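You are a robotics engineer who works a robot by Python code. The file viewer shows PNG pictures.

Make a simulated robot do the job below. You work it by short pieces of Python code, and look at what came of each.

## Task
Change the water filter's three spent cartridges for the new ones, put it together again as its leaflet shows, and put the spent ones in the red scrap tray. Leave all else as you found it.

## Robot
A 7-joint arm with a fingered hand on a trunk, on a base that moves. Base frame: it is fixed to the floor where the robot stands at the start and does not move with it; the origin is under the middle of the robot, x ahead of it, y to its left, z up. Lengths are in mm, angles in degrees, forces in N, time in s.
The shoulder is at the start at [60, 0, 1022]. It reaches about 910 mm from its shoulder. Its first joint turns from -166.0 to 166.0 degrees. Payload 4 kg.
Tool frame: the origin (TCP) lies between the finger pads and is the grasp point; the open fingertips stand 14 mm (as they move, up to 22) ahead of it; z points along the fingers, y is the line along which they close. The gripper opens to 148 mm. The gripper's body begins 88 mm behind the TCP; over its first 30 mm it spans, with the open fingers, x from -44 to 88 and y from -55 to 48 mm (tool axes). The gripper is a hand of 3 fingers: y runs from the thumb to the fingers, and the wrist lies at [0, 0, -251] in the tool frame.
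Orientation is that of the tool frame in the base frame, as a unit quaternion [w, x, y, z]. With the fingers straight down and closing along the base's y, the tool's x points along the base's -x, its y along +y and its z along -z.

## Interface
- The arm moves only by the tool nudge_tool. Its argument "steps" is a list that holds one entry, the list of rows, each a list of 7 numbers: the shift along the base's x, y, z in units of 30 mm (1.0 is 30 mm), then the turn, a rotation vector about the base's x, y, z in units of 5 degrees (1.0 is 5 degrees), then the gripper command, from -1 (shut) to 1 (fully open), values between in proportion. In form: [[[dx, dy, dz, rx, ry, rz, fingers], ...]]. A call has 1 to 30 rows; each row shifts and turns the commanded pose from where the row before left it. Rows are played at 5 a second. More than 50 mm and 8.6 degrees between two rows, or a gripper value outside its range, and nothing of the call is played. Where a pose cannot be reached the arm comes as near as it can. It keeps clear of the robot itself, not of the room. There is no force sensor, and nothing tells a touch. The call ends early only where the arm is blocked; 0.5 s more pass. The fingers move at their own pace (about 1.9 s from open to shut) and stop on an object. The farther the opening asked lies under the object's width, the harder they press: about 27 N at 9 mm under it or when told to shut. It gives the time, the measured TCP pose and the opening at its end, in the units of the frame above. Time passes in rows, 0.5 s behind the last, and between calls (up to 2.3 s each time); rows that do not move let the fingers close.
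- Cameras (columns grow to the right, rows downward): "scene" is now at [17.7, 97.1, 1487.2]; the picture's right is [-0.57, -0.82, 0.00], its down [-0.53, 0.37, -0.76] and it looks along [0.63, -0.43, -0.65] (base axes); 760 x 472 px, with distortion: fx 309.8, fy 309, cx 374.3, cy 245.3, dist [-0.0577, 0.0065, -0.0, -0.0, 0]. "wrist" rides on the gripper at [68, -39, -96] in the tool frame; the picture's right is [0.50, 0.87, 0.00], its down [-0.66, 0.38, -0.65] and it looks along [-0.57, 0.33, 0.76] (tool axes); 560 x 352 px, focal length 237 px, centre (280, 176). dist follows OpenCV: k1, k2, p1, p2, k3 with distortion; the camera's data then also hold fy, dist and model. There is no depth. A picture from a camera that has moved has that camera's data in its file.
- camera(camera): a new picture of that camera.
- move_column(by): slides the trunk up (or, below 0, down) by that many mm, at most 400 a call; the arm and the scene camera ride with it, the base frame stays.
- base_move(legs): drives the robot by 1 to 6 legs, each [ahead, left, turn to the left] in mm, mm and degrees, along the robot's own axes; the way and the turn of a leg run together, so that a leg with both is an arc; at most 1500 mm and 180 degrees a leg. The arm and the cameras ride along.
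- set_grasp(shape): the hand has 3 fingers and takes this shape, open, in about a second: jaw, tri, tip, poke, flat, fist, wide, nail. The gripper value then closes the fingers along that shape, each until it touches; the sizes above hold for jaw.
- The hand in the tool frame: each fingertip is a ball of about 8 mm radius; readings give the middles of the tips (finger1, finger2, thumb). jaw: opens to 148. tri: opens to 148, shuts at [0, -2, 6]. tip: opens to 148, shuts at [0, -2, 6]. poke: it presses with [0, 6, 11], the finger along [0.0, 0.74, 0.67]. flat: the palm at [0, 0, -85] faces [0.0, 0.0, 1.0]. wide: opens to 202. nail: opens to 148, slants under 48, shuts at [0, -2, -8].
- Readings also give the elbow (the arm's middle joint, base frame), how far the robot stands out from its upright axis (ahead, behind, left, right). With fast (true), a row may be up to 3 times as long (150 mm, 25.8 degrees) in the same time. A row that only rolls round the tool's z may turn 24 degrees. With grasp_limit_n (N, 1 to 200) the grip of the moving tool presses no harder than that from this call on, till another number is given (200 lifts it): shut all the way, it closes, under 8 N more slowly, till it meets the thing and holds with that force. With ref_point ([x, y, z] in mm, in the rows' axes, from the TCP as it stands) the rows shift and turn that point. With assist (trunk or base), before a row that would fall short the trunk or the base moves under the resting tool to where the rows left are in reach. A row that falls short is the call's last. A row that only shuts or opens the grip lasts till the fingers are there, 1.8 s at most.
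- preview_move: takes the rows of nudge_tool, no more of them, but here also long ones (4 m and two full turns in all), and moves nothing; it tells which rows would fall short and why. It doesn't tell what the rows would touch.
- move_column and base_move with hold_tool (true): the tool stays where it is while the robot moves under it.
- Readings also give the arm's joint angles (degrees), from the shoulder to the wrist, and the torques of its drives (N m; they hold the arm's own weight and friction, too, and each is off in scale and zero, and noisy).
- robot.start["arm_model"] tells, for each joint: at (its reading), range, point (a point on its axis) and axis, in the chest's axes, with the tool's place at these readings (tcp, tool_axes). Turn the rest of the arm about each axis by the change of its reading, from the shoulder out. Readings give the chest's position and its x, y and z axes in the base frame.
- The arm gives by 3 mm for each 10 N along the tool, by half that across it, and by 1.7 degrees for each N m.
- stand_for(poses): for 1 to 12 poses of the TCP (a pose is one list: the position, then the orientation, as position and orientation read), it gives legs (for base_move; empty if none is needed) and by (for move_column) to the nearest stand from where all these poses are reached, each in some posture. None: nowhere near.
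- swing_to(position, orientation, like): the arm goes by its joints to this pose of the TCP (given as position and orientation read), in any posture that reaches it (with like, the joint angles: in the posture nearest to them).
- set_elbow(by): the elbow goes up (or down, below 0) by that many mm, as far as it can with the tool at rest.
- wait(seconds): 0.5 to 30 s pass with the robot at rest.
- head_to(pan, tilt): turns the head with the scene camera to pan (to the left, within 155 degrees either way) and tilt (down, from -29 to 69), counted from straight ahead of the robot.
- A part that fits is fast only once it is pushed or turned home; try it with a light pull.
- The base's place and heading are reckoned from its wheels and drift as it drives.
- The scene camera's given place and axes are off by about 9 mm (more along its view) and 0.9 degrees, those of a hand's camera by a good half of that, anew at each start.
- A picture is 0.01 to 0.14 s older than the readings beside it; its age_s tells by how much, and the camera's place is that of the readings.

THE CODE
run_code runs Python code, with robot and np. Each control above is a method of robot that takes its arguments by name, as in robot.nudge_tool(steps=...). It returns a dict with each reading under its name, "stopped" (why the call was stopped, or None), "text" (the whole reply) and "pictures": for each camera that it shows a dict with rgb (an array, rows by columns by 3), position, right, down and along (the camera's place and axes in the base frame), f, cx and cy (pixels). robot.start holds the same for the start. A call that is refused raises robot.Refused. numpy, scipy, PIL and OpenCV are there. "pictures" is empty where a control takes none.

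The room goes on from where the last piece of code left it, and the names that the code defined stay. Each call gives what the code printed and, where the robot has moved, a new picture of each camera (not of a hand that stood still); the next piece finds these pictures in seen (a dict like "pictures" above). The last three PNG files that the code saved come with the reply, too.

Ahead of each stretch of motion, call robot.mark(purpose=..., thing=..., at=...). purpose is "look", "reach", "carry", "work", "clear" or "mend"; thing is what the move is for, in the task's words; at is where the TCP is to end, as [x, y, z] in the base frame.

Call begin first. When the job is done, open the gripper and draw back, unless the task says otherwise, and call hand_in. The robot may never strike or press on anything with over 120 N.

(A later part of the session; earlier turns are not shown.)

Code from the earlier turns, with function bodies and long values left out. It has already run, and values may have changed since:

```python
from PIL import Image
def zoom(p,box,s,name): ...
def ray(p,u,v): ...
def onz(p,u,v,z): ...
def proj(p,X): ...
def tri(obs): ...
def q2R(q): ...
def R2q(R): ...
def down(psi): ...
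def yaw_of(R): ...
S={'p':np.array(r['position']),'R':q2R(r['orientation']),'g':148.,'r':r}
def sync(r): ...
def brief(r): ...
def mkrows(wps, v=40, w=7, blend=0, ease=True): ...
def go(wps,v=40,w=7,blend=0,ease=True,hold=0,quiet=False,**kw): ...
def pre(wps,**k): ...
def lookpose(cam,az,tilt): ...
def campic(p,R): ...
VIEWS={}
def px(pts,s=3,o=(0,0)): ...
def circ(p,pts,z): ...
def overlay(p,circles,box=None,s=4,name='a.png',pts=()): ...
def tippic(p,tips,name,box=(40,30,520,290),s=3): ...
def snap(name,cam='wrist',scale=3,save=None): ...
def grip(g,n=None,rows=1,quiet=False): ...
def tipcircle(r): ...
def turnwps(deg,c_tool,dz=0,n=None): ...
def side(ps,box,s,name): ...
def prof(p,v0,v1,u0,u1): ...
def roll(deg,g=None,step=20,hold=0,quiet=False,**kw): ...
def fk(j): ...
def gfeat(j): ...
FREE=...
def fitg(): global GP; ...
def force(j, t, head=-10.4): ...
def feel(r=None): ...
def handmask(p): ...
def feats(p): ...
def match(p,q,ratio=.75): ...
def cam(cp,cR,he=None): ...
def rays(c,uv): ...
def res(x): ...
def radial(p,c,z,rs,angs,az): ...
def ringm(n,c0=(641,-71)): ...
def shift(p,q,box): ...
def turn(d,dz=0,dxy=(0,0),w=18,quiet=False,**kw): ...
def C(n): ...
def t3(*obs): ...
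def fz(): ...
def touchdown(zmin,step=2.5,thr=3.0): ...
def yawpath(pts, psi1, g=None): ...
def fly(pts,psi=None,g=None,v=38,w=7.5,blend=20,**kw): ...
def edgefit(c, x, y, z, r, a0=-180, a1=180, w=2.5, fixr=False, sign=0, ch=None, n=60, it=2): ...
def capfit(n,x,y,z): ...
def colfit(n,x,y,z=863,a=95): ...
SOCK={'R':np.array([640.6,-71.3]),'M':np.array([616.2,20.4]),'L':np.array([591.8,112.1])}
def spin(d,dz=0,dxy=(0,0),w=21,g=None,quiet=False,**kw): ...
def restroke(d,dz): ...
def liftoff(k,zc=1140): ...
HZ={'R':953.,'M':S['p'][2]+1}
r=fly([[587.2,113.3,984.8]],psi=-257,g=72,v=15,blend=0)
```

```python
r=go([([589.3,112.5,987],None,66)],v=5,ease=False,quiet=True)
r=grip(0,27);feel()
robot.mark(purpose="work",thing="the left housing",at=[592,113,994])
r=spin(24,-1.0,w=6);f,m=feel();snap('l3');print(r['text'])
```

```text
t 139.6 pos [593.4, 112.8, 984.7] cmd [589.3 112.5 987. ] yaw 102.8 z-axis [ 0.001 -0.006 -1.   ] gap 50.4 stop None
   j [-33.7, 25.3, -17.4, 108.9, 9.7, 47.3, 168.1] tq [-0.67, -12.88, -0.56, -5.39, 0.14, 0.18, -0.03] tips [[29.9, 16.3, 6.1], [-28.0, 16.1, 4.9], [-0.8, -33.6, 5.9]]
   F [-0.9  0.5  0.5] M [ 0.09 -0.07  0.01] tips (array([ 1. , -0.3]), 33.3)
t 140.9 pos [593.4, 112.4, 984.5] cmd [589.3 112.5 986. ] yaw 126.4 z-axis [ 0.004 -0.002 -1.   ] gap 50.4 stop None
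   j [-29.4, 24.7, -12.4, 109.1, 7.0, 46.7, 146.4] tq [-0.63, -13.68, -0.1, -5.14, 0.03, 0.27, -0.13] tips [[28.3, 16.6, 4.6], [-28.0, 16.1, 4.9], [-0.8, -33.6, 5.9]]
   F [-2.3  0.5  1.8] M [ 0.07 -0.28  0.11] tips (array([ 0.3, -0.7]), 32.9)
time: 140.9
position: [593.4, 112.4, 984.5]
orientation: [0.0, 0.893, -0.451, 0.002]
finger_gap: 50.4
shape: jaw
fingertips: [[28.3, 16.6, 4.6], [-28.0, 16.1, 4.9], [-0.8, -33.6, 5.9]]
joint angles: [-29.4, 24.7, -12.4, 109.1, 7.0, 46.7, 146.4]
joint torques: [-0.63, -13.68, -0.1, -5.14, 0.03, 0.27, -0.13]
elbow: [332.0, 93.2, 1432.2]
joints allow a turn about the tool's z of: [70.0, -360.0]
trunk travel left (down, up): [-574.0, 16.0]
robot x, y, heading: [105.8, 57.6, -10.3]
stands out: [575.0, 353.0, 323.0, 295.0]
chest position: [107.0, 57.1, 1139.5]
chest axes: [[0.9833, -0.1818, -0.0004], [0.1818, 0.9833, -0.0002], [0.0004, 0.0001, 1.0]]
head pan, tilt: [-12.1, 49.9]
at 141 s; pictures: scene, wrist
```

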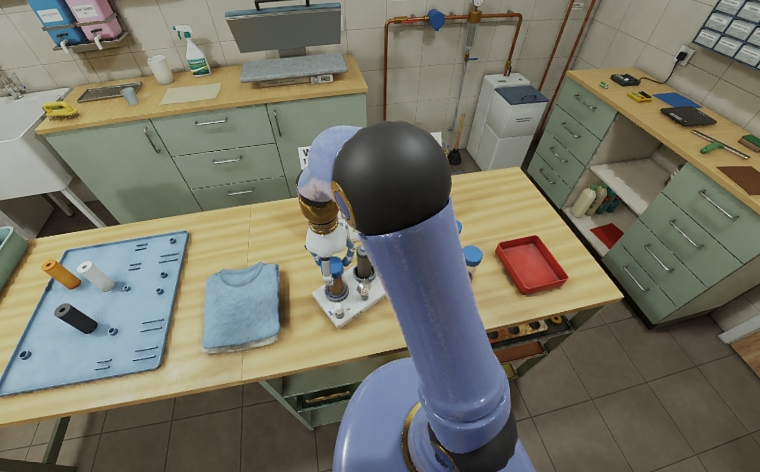

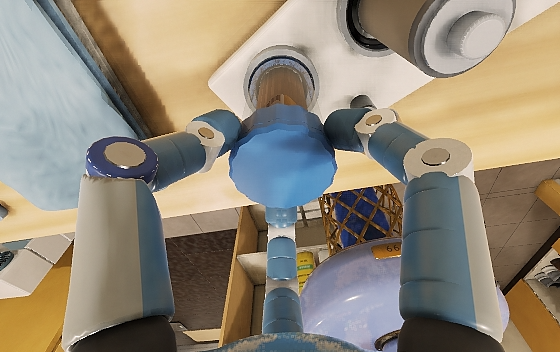

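```python
r=spin(342,3.2);feel()
restroke(365,2.5)
grip(66,quiet=True);spin(-365,0,w=23.5,quiet=True);grip(0,27,quiet=True);r=spin(365,4.5);f,m=feel()
snap('l5')
robot.mark(purpose="carry",thing="the left housing",at=[460,-140,953])
liftoff('L')
r=go([([*S['p'][:2],1125],None,None)],v=22);feel();snap('l6',save='a.png')
```

```text
t 144.8 pos [593.1, 111.8, 985.8] cmd [589.3 112.5 989.2] yaw 109.2 z-axis [ 0.002 -0.004 -1.   ] gap 51.2 stop None
   j [26.8, 39.7, 61.8, 108.8, -42.0, 57.8, -155.6] tq [-1.46, -11.99, 4.34, -5.2, 0.63, -0.44, -0.06] tips [[28.7, 16.8, 5.3], [-28.0, 16.1, 4.9], [0.1, -32.1, 5.1]]
   F [ 0.2  2.9 -0. ] M [0.18 0.23 0.04] tips (array([0.5, 0.5]), 32.6)
t 155.5 pos [591.4, 112.8, 987.8] cmd [589.3 112.5 991.7] yaw 109.1 z-axis [ 0.    -0.003 -1.   ] gap 52.1 stop None
   j [26.8, 39.3, 61.8, 108.9, -41.3, 57.8, -156.0] tq [0.5, -12.49, 3.12, -6.0, -0.52, -0.07, -0.06] tips [[28.5, 16.8, 4.4], [-26.3, 15.8, 5.3], [-0.1, -32.3, 5.3]]
   F [ 1.8 -0.8  0.3] M [-0.05  0.03  0.05] tips (array([ 1.4, -0.3]), 32.0)
t 166.0 pos [592.1, 113.4, 993.6] cmd [589.3 112.5 996.2] yaw 109.1 z-axis [ 0.004  0.002 -1.   ] gap 51.2 stop None
   j [26.9, 38.5, 61.7, 108.8, -40.4, 57.7, -156.7] tq [-0.78, -11.98, 2.82, -4.86, 0.06, -0.08, 0.02] tips [[30.2, 15.9, 5.0], [-27.7, 17.4, 5.6], [-0.3, -31.8, 5.5]]
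   F [ 0.3  0.9 -2.2] M [-0.08  0.05 -0.04] tips (array([0.8, 1.1]), 32.9)
   F [-0.1  0.5 -1.5] M [-0.05 -0.09 -0.03] tips (array([0.8, 1.1]), 32.9)
t 168.8 pos [592.5, 113.1, 1121.8] cmd [ 589.3  112.5 1125. ] yaw 109.1 z-axis [ 0.003  0.    -1.   ] gap 51.2 stop None
   j [33.4, 29.5, 71.9, 97.2, -29.0, 74.7, -165.4] tq [-0.86, -9.71, 2.42, -6.27, -0.16, 0.08, 0.03] tips [[29.2, 17.5, 4.5], [-27.0, 15.8, 5.4], [-0.3, -31.8, 5.5]]
   F [ 1.5  0.5 -0.5] M [-0.21  0.31 -0.04] tips (array([1.6, 0.5]), 32.4)
at 169 s; pictures: scene, wrist, a.png
```

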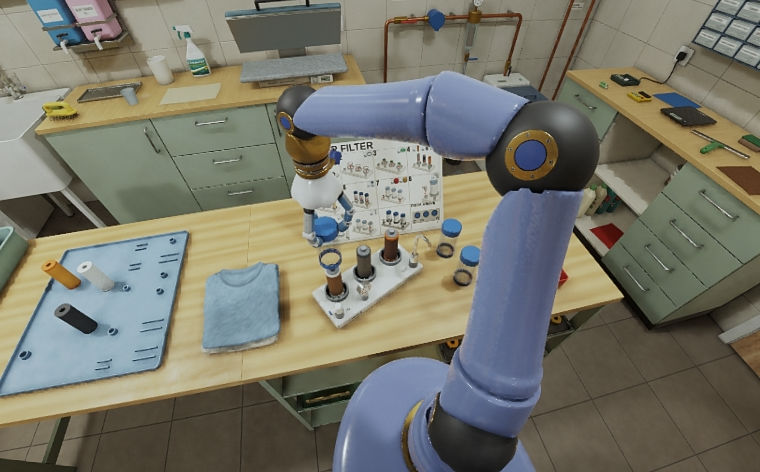

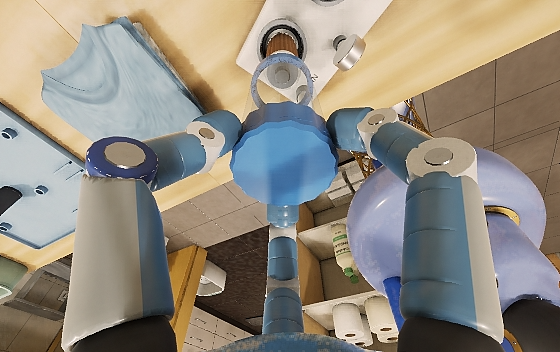

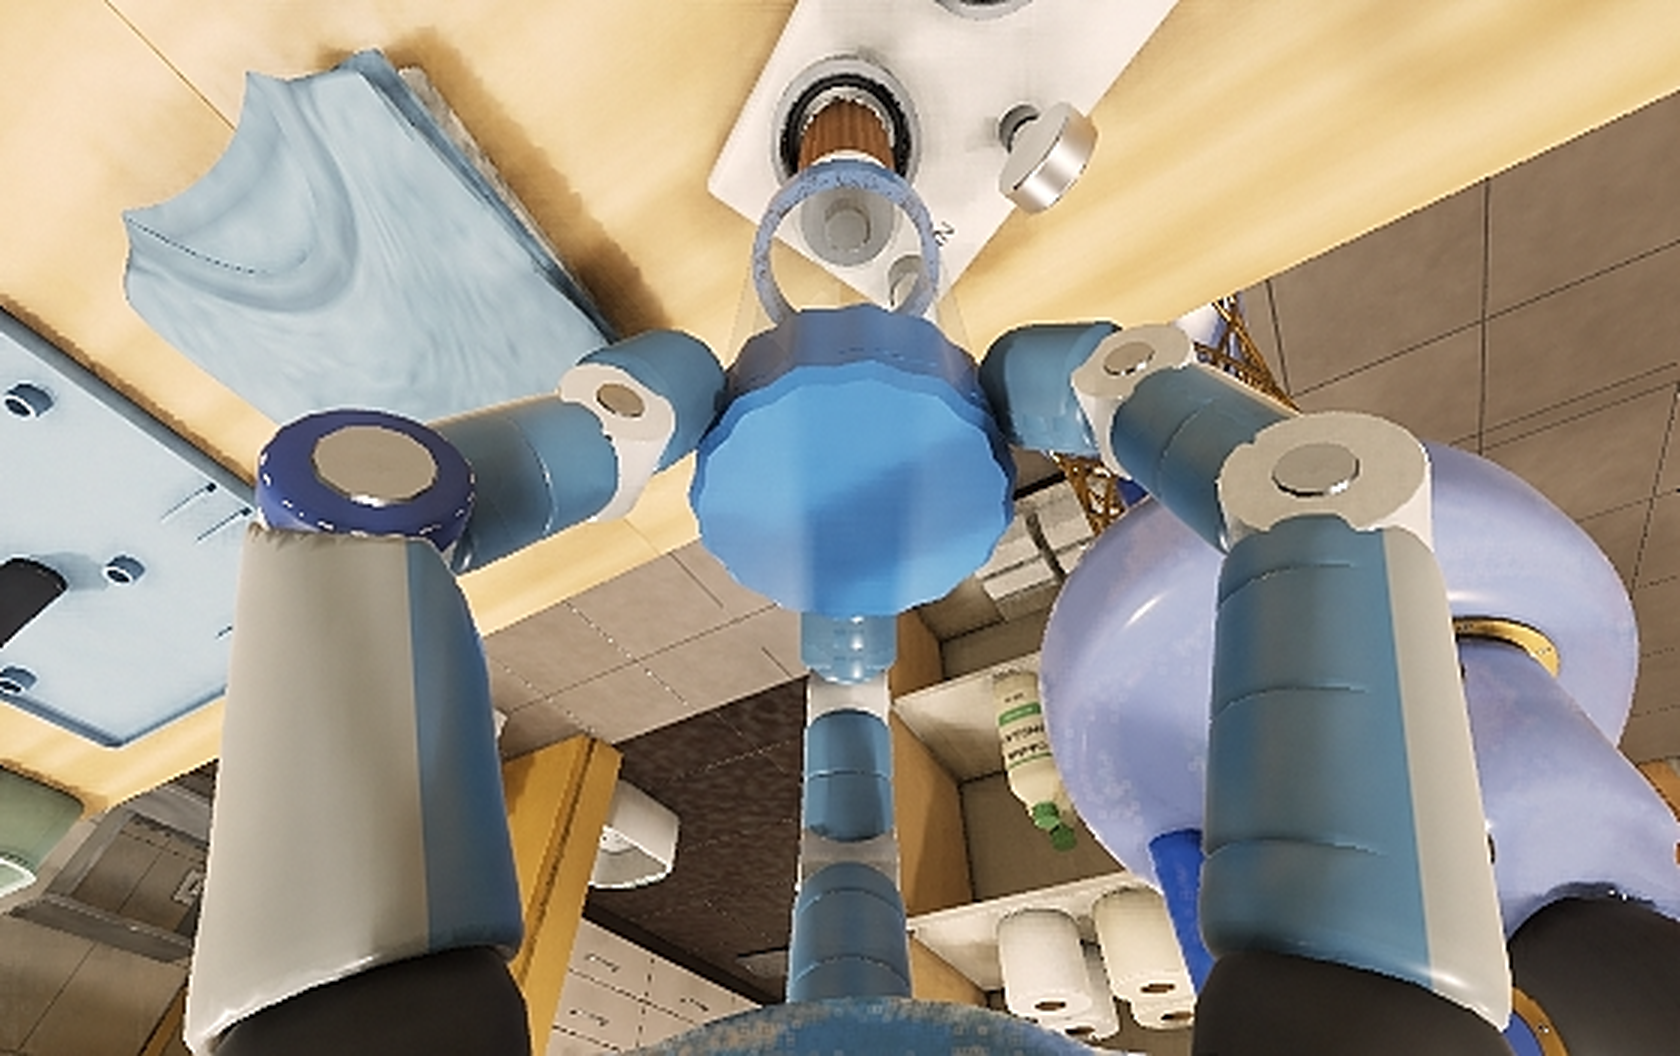

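```python
r=fly([[575,90,1138],[470,-110,1120],[460,-140,1060],[460,-140,962]],psi=-45,w=13);feel()
r=go([([460,-140,954],None,None)],v=4);feel()
print(touchdown(947,step=1.6,thr=1.8));snap('l7')
zoom(VIEWS['l3'],(330,0,540,110),7,'a.png');zoom(VIEWS['m3'],(330,0,540,110),7,'b.png')
A=np.array(Image.fromarray(VIEWS['a12']['rgb']).rotate(90,expand=True));B=np.array(Image.fromarray(VIEWS['a6']['rgb']).rotate(180))
zoom(VIEWS['a12'],(30,255,90,305),14,'c.png')
```

```text
t 172.0 pos [462.0, -140.2, 958.6] cmd [ 460. -140.  962.] yaw -45.2 z-axis [ 0.  0. -1.] gap 51.3 stop None
   j [57.3, 21.1, 40.5, 127.5, -22.1, 38.4, -56.5] tq [-0.62, -9.65, 0.93, -5.03, -0.08, 0.13, 0.03] tips [[29.2, 17.5, 4.5], [-27.0, 15.8, 5.4], [-0.3, -31.8, 5.5]]
   F [ 0.4 -0.1 -0.8] M [-0.06  0.18 -0.04] tips (array([1.6, 0.5]), 32.4)
t 172.8 pos [462.3, -138.7, 952.8] cmd [ 460. -140.  954.] yaw -45.0 z-axis [ 0.002 -0.001 -1.   ] gap 51.3 stop None
   j [57.8, 22.4, 41.3, 127.9, -24.5, 37.4, -54.3] tq [-0.76, -8.89, 0.92, -3.47, 0.15, 0.29, -0.05] tips [[29.2, 17.5, 4.5], [-27.0, 15.8, 5.4], [-0.3, -31.8, 5.5]]
   F [-0.9  1.2 -3.9] M [ 0.05 -0.02  0.03] tips (array([1.6, 0.5]), 32.4)
  z 952.4 [462.6, -138.8, 952.3] [ 0.9  0.5 -9.9]
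True
at 173 s; pictures: scene, wrist, a.png, b.png, c.png
```

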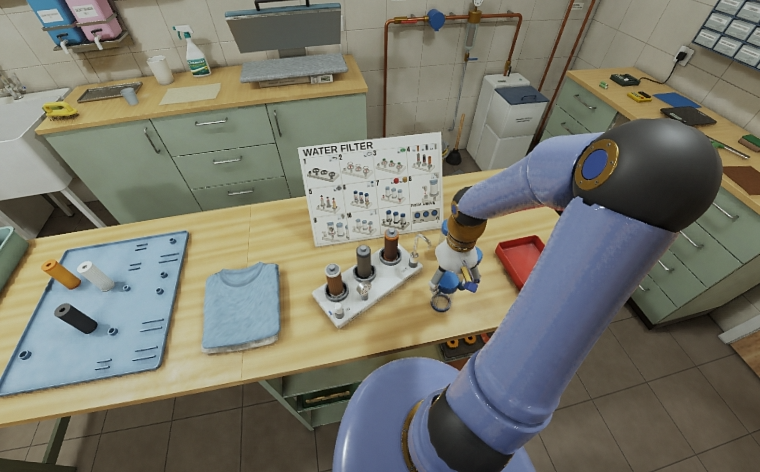

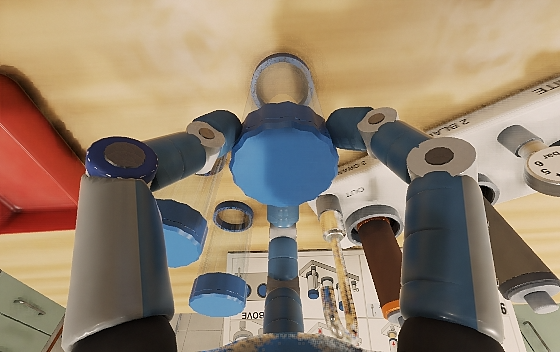

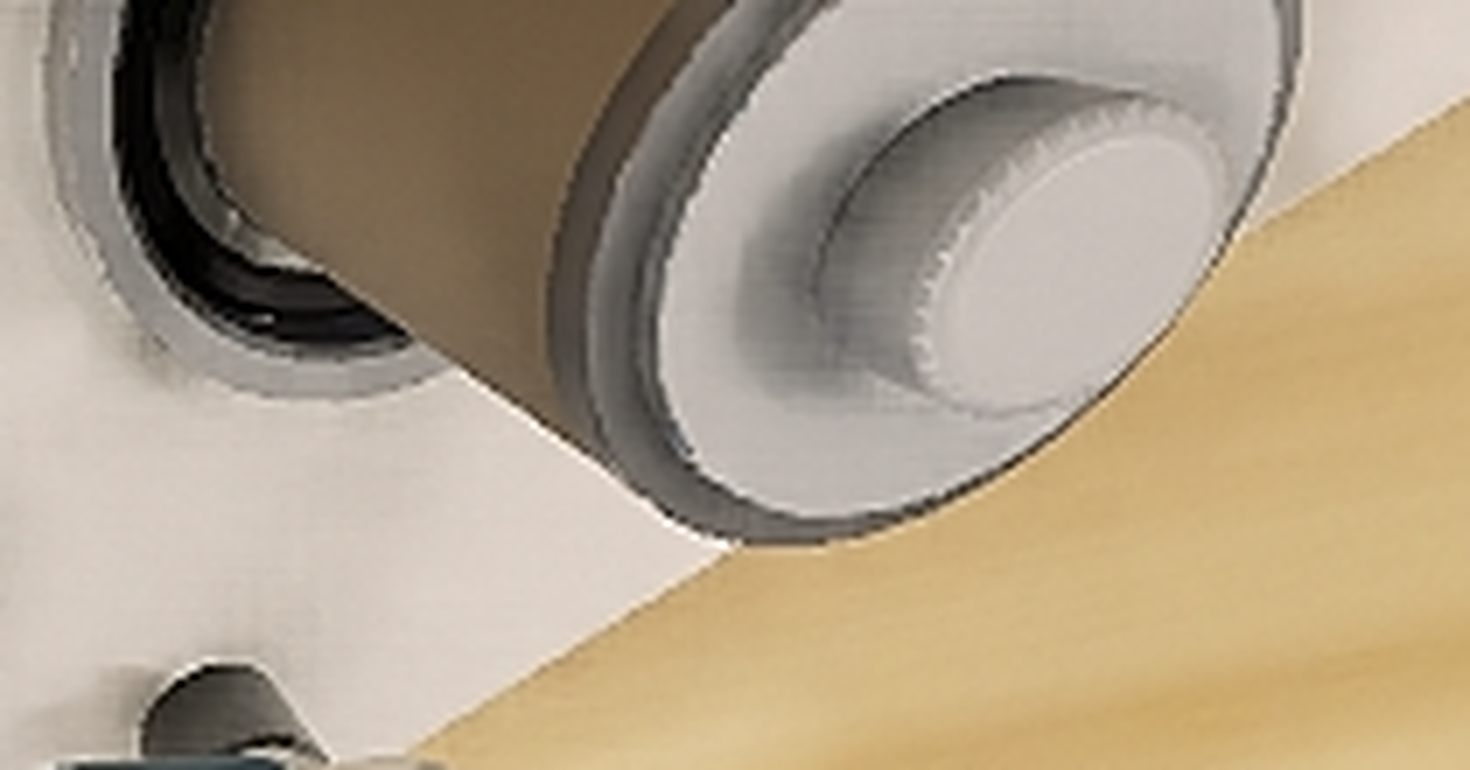

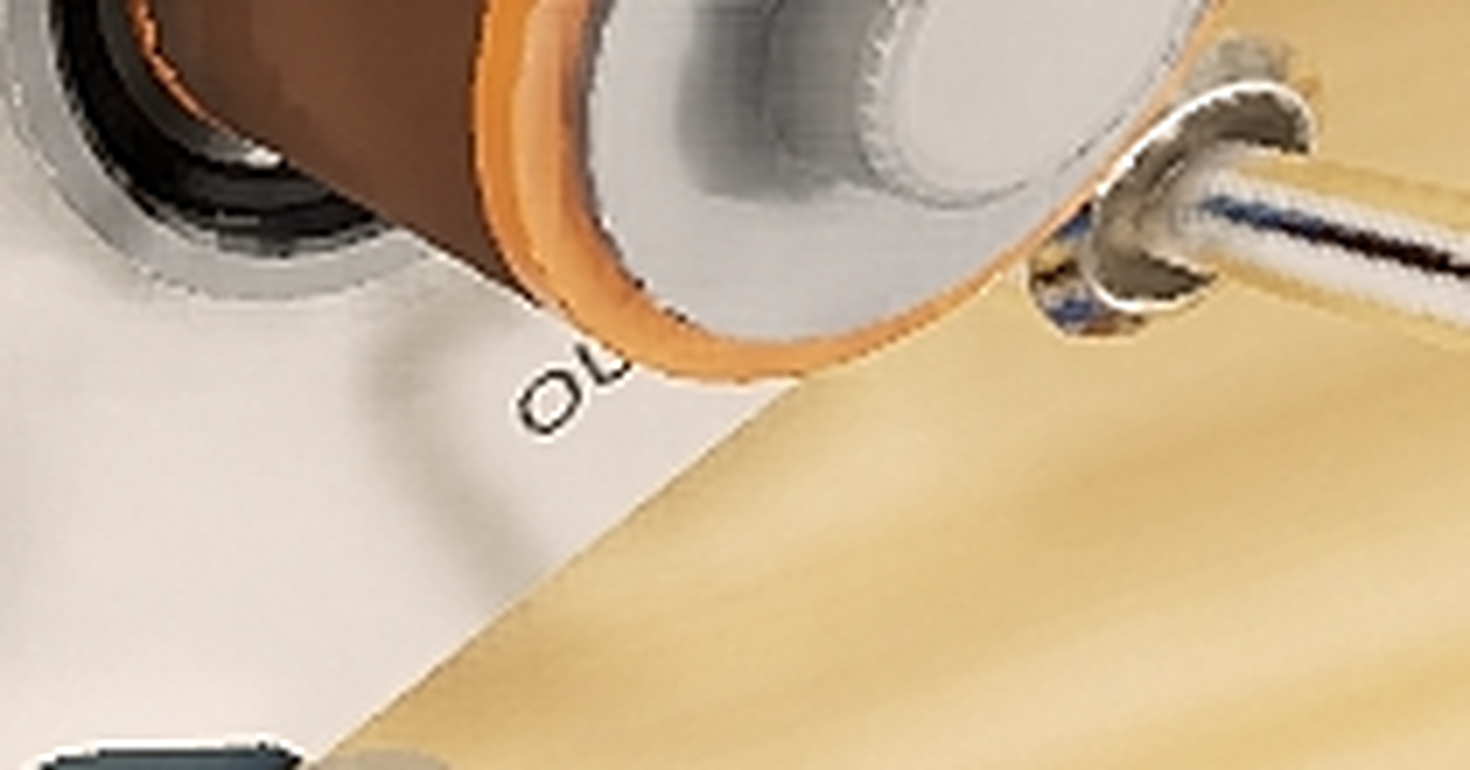

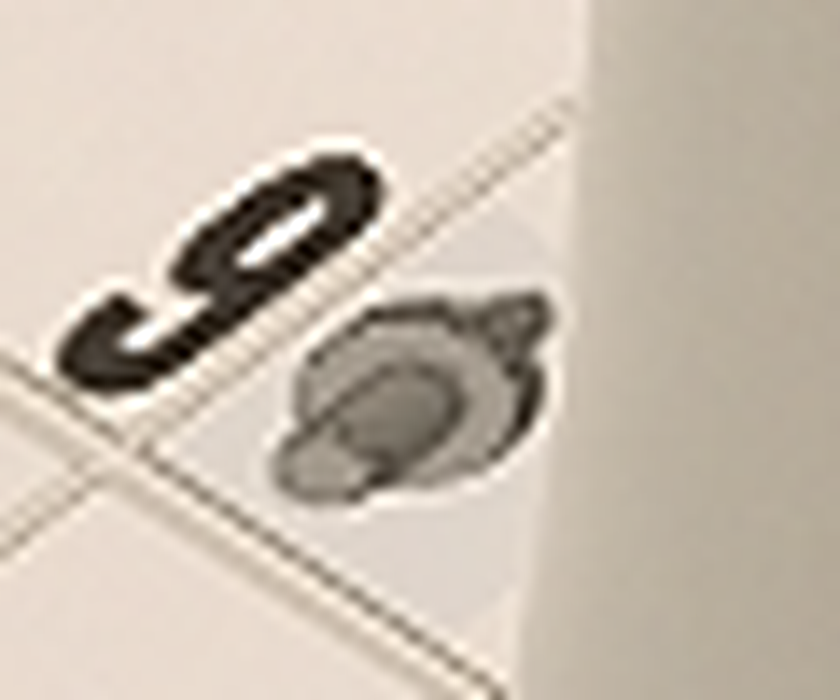

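```python
HZ['L']=955.
c=C('l3');o=(330,0)
knobtop=px([(910,330),(1010,415),(1135,95),(1228,180),(975,190),(1160,335)],7,o)
knobbot=px([(815,300),(850,190),(930,105),(1020,75)],7,o)
disc=px([(658,330),(700,170),(810,0),(700,460),(830,516),(1000,460),(1170,320),(1275,100)],7,o)
cart=px([(586,330),(620,170),(745,0),(640,470),(790,545),(1000,470),(1240,235),(1302,40)],7,o)
colo=px([(45,60),(70,220),(170,355),(310,398),(440,372)],7,o)
for z in (860,866,872):print('collar',z,circ(c,colo,z))
for nm,p_ in dict(cart=cart,disc=disc,knobtop=knobtop,knobbot=knobbot).items():
    for z in (950,956,962,968,974,980): print(nm,z,circ(c,p_,z))
sm=snap('sl7','scene');zoom(sm,(0,220,200,400),6,'a.png')
for uv in [(173,241),(164,276),(161,290),(127,288),(114,331),(25,354),(88,327),(106,286),(73,284)]:
    X=onz(sm,*uv,842);print(uv,X.round(),'u,v',round(X[0]*.982-X[1]*.189-392),round(X[0]*.189+X[1]*.982))
```

```text
collar 860 (array([613.5,  13.5,  39.1]), np.float64(0.1))
collar 866 (array([614.8,  15.4,  38.1]), np.float64(0.1))
collar 872 (array([616.2,  17.3,  37. ]), np.float64(0.1))
cart 950 (array([607.1,   9.6,  22.2]), np.float64(0.6))
cart 956 (array([609.6,  12.9,  21.2]), np.float64(0.5))
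cart 962 (array([612.1,  16.3,  20.2]), np.float64(0.5))
cart 968 (array([614.6,  19.6,  19.2]), np.float64(0.5))
cart 974 (array([617.1,  22.9,  18.2]), np.float64(0.5))
cart 980 (array([619.6,  26.2,  17.2]), np.float64(0.4))
disc 950 (array([606. ,   7.8,  19.6]), np.float64(0.5))
disc 956 (array([608.6,  11.2,  18.7]), np.float64(0.5))
disc 962 (array([611.1,  14.7,  17.9]), np.float64(0.5))
disc 968 (array([613.7,  18.1,  17. ]), np.float64(0.5))
disc 974 (array([616.2,  21.5,  16.1]), np.float64(0.4))
disc 980 (array([618.8,  24.9,  15.2]), np.float64(0.4))
knobtop 950 (array([599.8,   0.3,  10. ]), np.float64(0.3))
knobtop 956 (array([602.6,   4. ,   9.6]), np.float64(0.3))
knobtop 962 (array([605.4,   7.8,   9.1]), np.float64(0.3))
knobtop 968 (array([608.3,  11.5,   8.7]), np.float64(0.2))
knobtop 974 (array([611.1,  15.3,   8.2]), np.float64(0.2))
knobtop 980 (array([613.9,  19. ,   7.8]), np.float64(0.2))
knobbot 950 (array([605.4,   7.8,   9. ]), np.float64(0.1))
knobbot 956 (array([608. ,  11.2,   8.6]), np.float64(0.1))
knobbot 962 (array([610.6,  14.6,   8.2]), np.float64(0.1))
knobbot 968 (array([613.1,  18. ,   7.8]), np.float64(0.1))
knobbot 974 (array([615.7,  21.4,   7.4]), np.float64(0.1))
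knobbot 980 (array([618.3,  24.8,   7. ]), np.float64(0.1))
(173, 241) [1004.  543.  842.] u,v 492 723
(164, 276) [864. 568. 842.] u,v 350 721
(161, 290) [815. 575. 842.] u,v 299 718
(127, 288) [861. 672. 842.] u,v 326 823
(114, 331) [724. 694. 842.] u,v 188 818
(25, 354) [741. 918. 842.] u,v 162 1041
(88, 327) [764. 765. 842.] u,v 214 896
(106, 286) [893. 735. 842.] u,v 346 890
(73, 284) [941. 835. 842.] u,v 374 998
at 173 s; pictures: a.png
```

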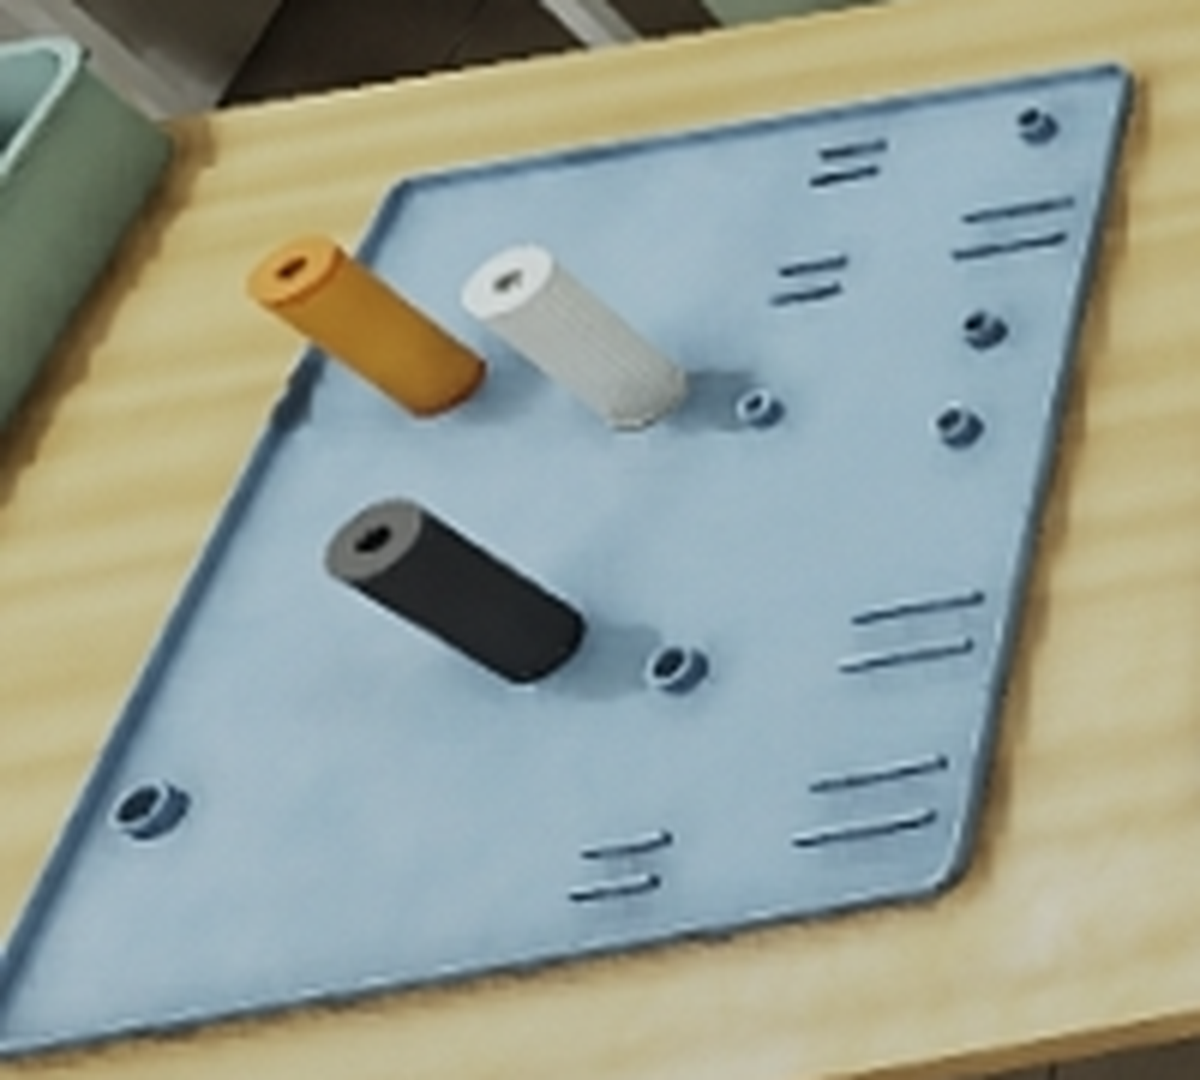

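```python
robot.mark(purpose="clear",thing="the left housing",at=[460,-140,1000])
r=go([([460,-140,954.5],None,None)],v=4,ease=False,quiet=True)
r=grip(70,quiet=True);snap('l8')
robot.mark(purpose="reach",thing="the plug on the right spent cartridge",at=[641,-71,985])
r=fly([[460,-140,1000],[490,-125,1042],[610,-80,1040],[640.6,-71.3,1008]],psi=-18,g=[70,66,40,36]);feel()
FREE.append((r['joint angles'],r['joint torques']))
snap('p1');zoom(VIEWS['p1'],(180,20,380,240),6,'a.png')
print(colfit('p1',640.6,-71.3,867))
```

```text
t 177.6 pos [643.7, -72.0, 1005.1] cmd [ 640.6  -71.3 1008. ] yaw -17.8 z-axis [-0.001 -0.004 -1.   ] gap 34.3 stop None
   j [35.6, 39.6, 46.8, 93.3, -32.1, 61.5, -62.1] tq [0.24, -14.49, 2.27, -5.23, -0.11, 0.02, 0.04] tips [[22.2, 11.8, 6.0], [-22.5, 13.7, 6.0], [0.2, -25.9, 5.6]]
   F [-0.7 -0.4 -0.7] M [-0.   -0.18 -0.06] tips (array([-0.7, -0.1]), 25.8)
(array([643.02, -69.35, 867.  ,  34.58]), 0.21)
at 178 s; pictures: scene, wrist, a.png
```

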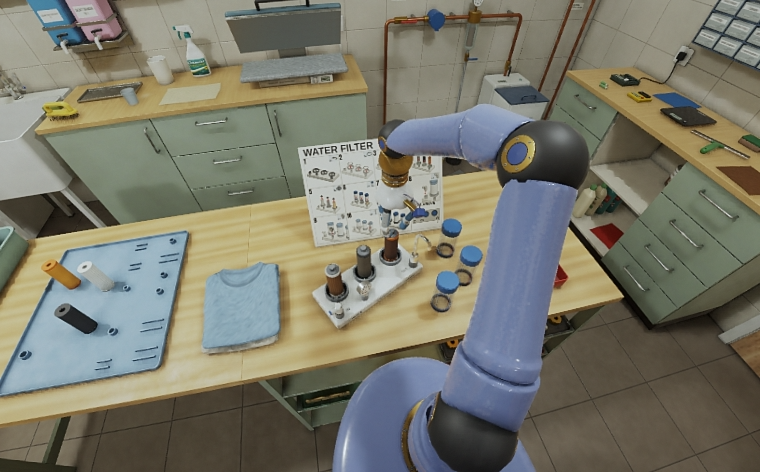

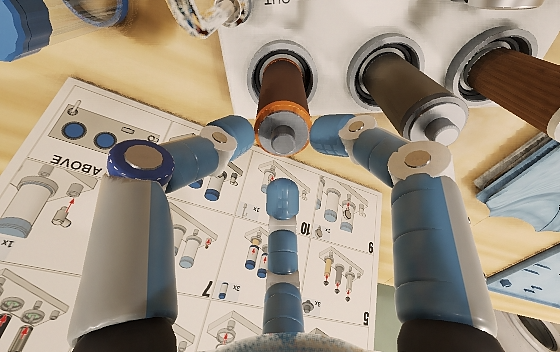

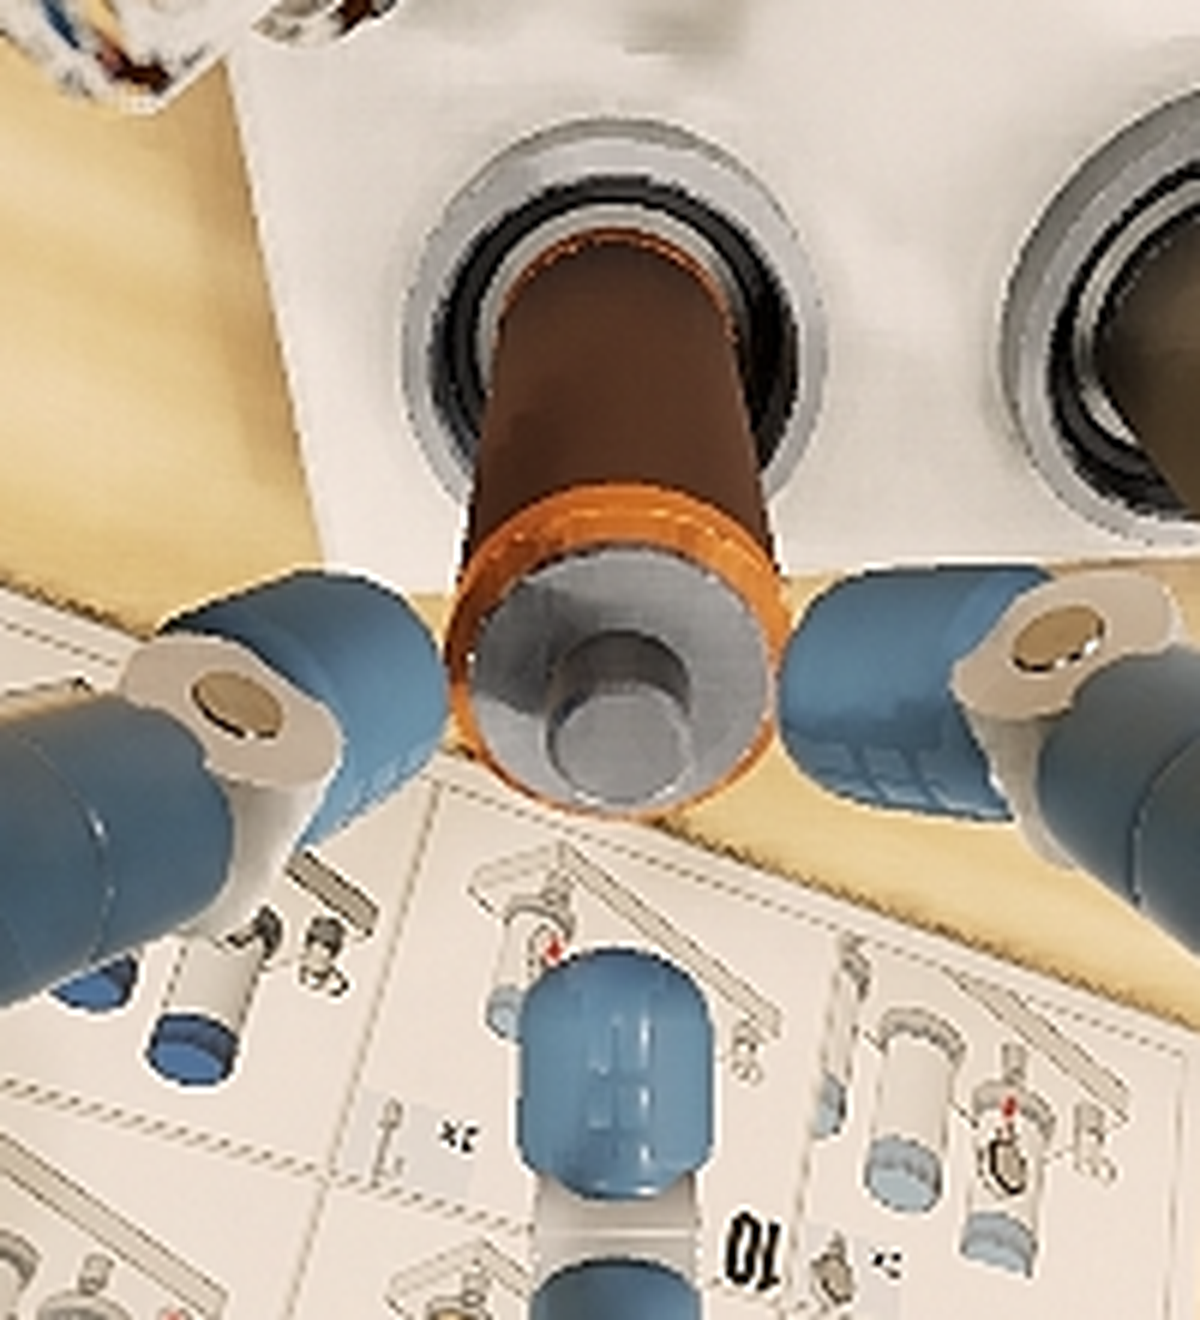

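```python
def rebase(d,views=()):
    S['p']=S['p']+d
    for n in views: VIEWS[n]['cp']=VIEWS[n]['cp']+d
rebase(np.array([2.8,0,-3.]),['p1','l7','l8'])
c=C('p1');o=(180,20)
kt=px([(548,740),(693,738),(620,680),(620,806),(568,698),(672,697)],6,o)
kb=px([(552,690),(689,690),(620,632),(572,650),(668,650)],6,o)
dc=px([(468,680),(771,672),(618,550),(620,806),(515,585),(722,583),(520,770),(722,770)],6,o)
ct=px([(447,672),(790,668),(620,818),(505,780),(738,778),(618,508)],6,o)
for nm,p_ in dict(cart=ct,disc=dc,knobtop=kt,knobbot=kb).items():
    print(nm,[(z,circ(c,p_,z)[0].tolist()) for z in (960,965,970,975,980)])
for z in (860,864,868,872): print(z,colfit('p1',644,-70,z),colfit('p1',620,22,z))
```

```text
cart [(960, [648.8, -69.1, 19.9]), (965, [645.9, -69.8, 19.2]), (970, [643.0, -70.6, 18.5]), (975, [640.2, -71.3, 17.8]), (980, [637.3, -72.0, 17.1])]
disc [(960, [650.0, -68.8, 17.1]), (965, [647.0, -69.5, 16.5]), (970, [644.1, -70.3, 15.9]), (975, [641.2, -71.0, 15.3]), (980, [638.3, -71.7, 14.7])]
knobtop [(960, [657.9, -67.0, 8.8]), (965, [654.7, -67.8, 8.5]), (970, [651.5, -68.6, 8.2]), (975, [648.3, -69.4, 7.9]), (980, [645.1, -70.2, 7.6])]
knobbot [(960, [651.0, -68.5, 7.9]), (965, [648.1, -69.3, 7.6]), (970, [645.1, -70.0, 7.4]), (975, [642.1, -70.8, 7.1]), (980, [639.2, -71.5, 6.8])]
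860 (array([647.09, -69.04, 860.  ,  35.11]), 0.23) (array([620.29,  25.48, 860.  ,  34.41]), 0.2)
864 (array([645.78, -69.38, 864.  ,  34.55]), 0.2) (array([619.48,  23.64, 864.  ,  33.91]), 0.2)
868 (array([644.42, -69.73, 868.  ,  33.94]), 0.19) (array([618.58,  21.73, 868.  ,  33.34]), 0.19)
872 (array([643.1 , -70.07, 872.  ,  33.37]), 0.2) (array([617.57,  19.69, 872.  ,  32.61]), 0.21)
at 178 s; pictures: none, as the robot has not moved
```

```python
robot.mark(purpose="reach",thing="the plug on the right spent cartridge",at=[644.3,-69.9,985])
r=go([([644.3,-69.9,985],None,27)],v=9);feel()
r=grip(0,9);feel();snap('p2')
robot.mark(purpose="work",thing="the plug on the right spent cartridge",at=[644.3,-69.9,988])
r=go([([644.3,-69.9,988],None,None)],v=1.5,ease=False);feel();snap('p3')
side([VIEWS['p2'],VIEWS['p3']],(220,30,345,215),6,'a.png')
```

```text
t 179.1 pos [642.8, -69.2, 985.9] cmd [644.3 -69.9 985. ] yaw -17.9 z-axis [ 0.001 -0.004 -1.   ] gap 27.1 stop None
   j [34.7, 40.8, 45.6, 94.6, -33.3, 58.9, -60.9] tq [-0.36, -12.8, 1.88, -4.56, -0.1, 0.17, -0.04] tips [[19.0, 10.9, 6.0], [-17.1, 10.2, 5.3], [0.7, -21.5, 6.0]]
   F [ 0.1 -0.1 -4. ] M [-0.05  0.13  0.02] tips (array([ 1.2, -0.4]), 21.1)
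t 179.8 pos [642.3, -69.0, 985.8] cmd [644.3 -69.9 985. ] yaw -17.9 z-axis [ 0.001 -0.004 -1.   ] gap 25.7 stop None
   j [34.8, 40.8, 45.6, 94.7, -33.3, 58.8, -60.9] tq [-0.55, -12.88, 1.85, -4.7, -0.27, -0.07, 0.04] tips [[16.4, 8.1, 6.2], [-17.1, 10.2, 5.3], [0.3, -20.4, 5.4]]
   F [ 1.1  0.1 -4.7] M [-0.26  0.09 -0.05] tips (array([-1. , -0.9]), 19.6)
t 180.7 pos [643.6, -69.2, 988.8] cmd [644.3 -69.9 988. ] yaw -17.9 z-axis [ 0.001 -0.004 -1.   ] gap 23.7 stop None
   j [34.8, 40.6, 45.7, 94.4, -33.1, 59.2, -61.1] tq [0.1, -14.73, 2.46, -5.11, -0.03, 0.11, -0.01] tips [[13.1, 7.1, 4.8], [-15.5, 8.2, 5.0], [0.2, -16.4, 3.8]]
   F [-1.  -0.2 -0.2] M [ 0.03 -0.16 -0.01] tips (array([-1.5, -0.2]), 16.3)
at 181 s; pictures: scene, wrist, a.png
```

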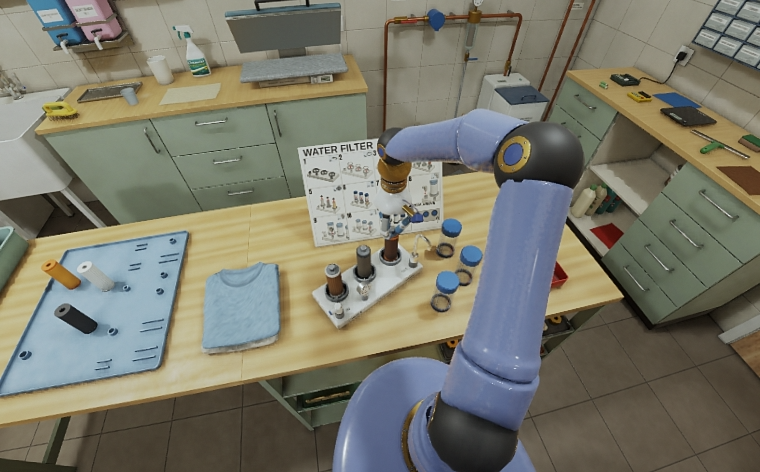

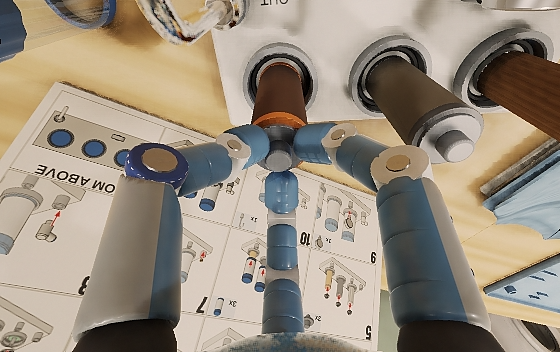

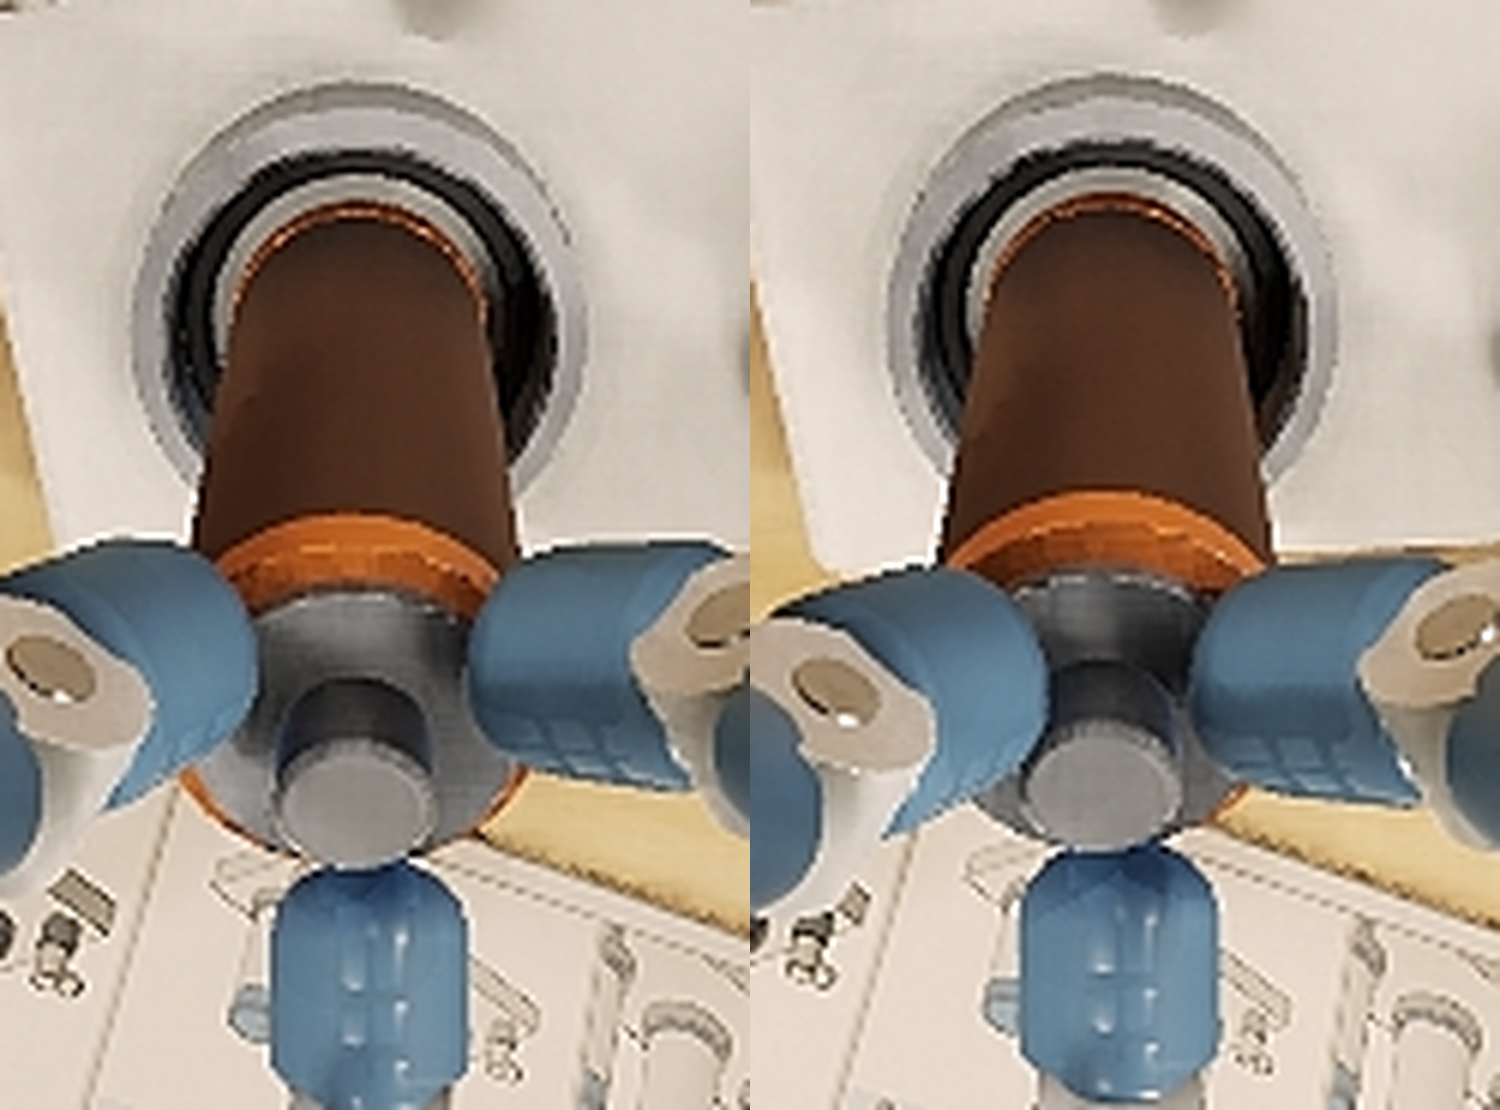

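```python
r=go([([644.3,-69.9,991],None,None)],v=1.5,ease=False);feel();snap('p4')
side([VIEWS['p3'],VIEWS['p4']],(220,30,345,215),6,'a.png')
zoom(snap('sp4','scene'),(360,195,430,275),12,'b.png')
```

```text
t 181.4 pos [645.2, -70.6, 992.4] cmd [644.3 -69.9 991. ] yaw -17.9 z-axis [ 0.001 -0.004 -1.   ] gap 24.3 stop None
   j [35.0, 40.3, 45.9, 94.3, -32.8, 59.7, -61.4] tq [-0.08, -14.45, 2.42, -5.28, -0.06, 0.08, -0.02] tips [[13.1, 7.1, 4.8], [-15.5, 8.2, 5.0], [0.2, -16.4, 3.8]]
   F [-0.4 -0.2 -0.5] M [ 0.01 -0.06  0.  ] tips (array([-1.5, -0.2]), 16.3)
at 181 s; pictures: scene, wrist, a.png, b.png
```

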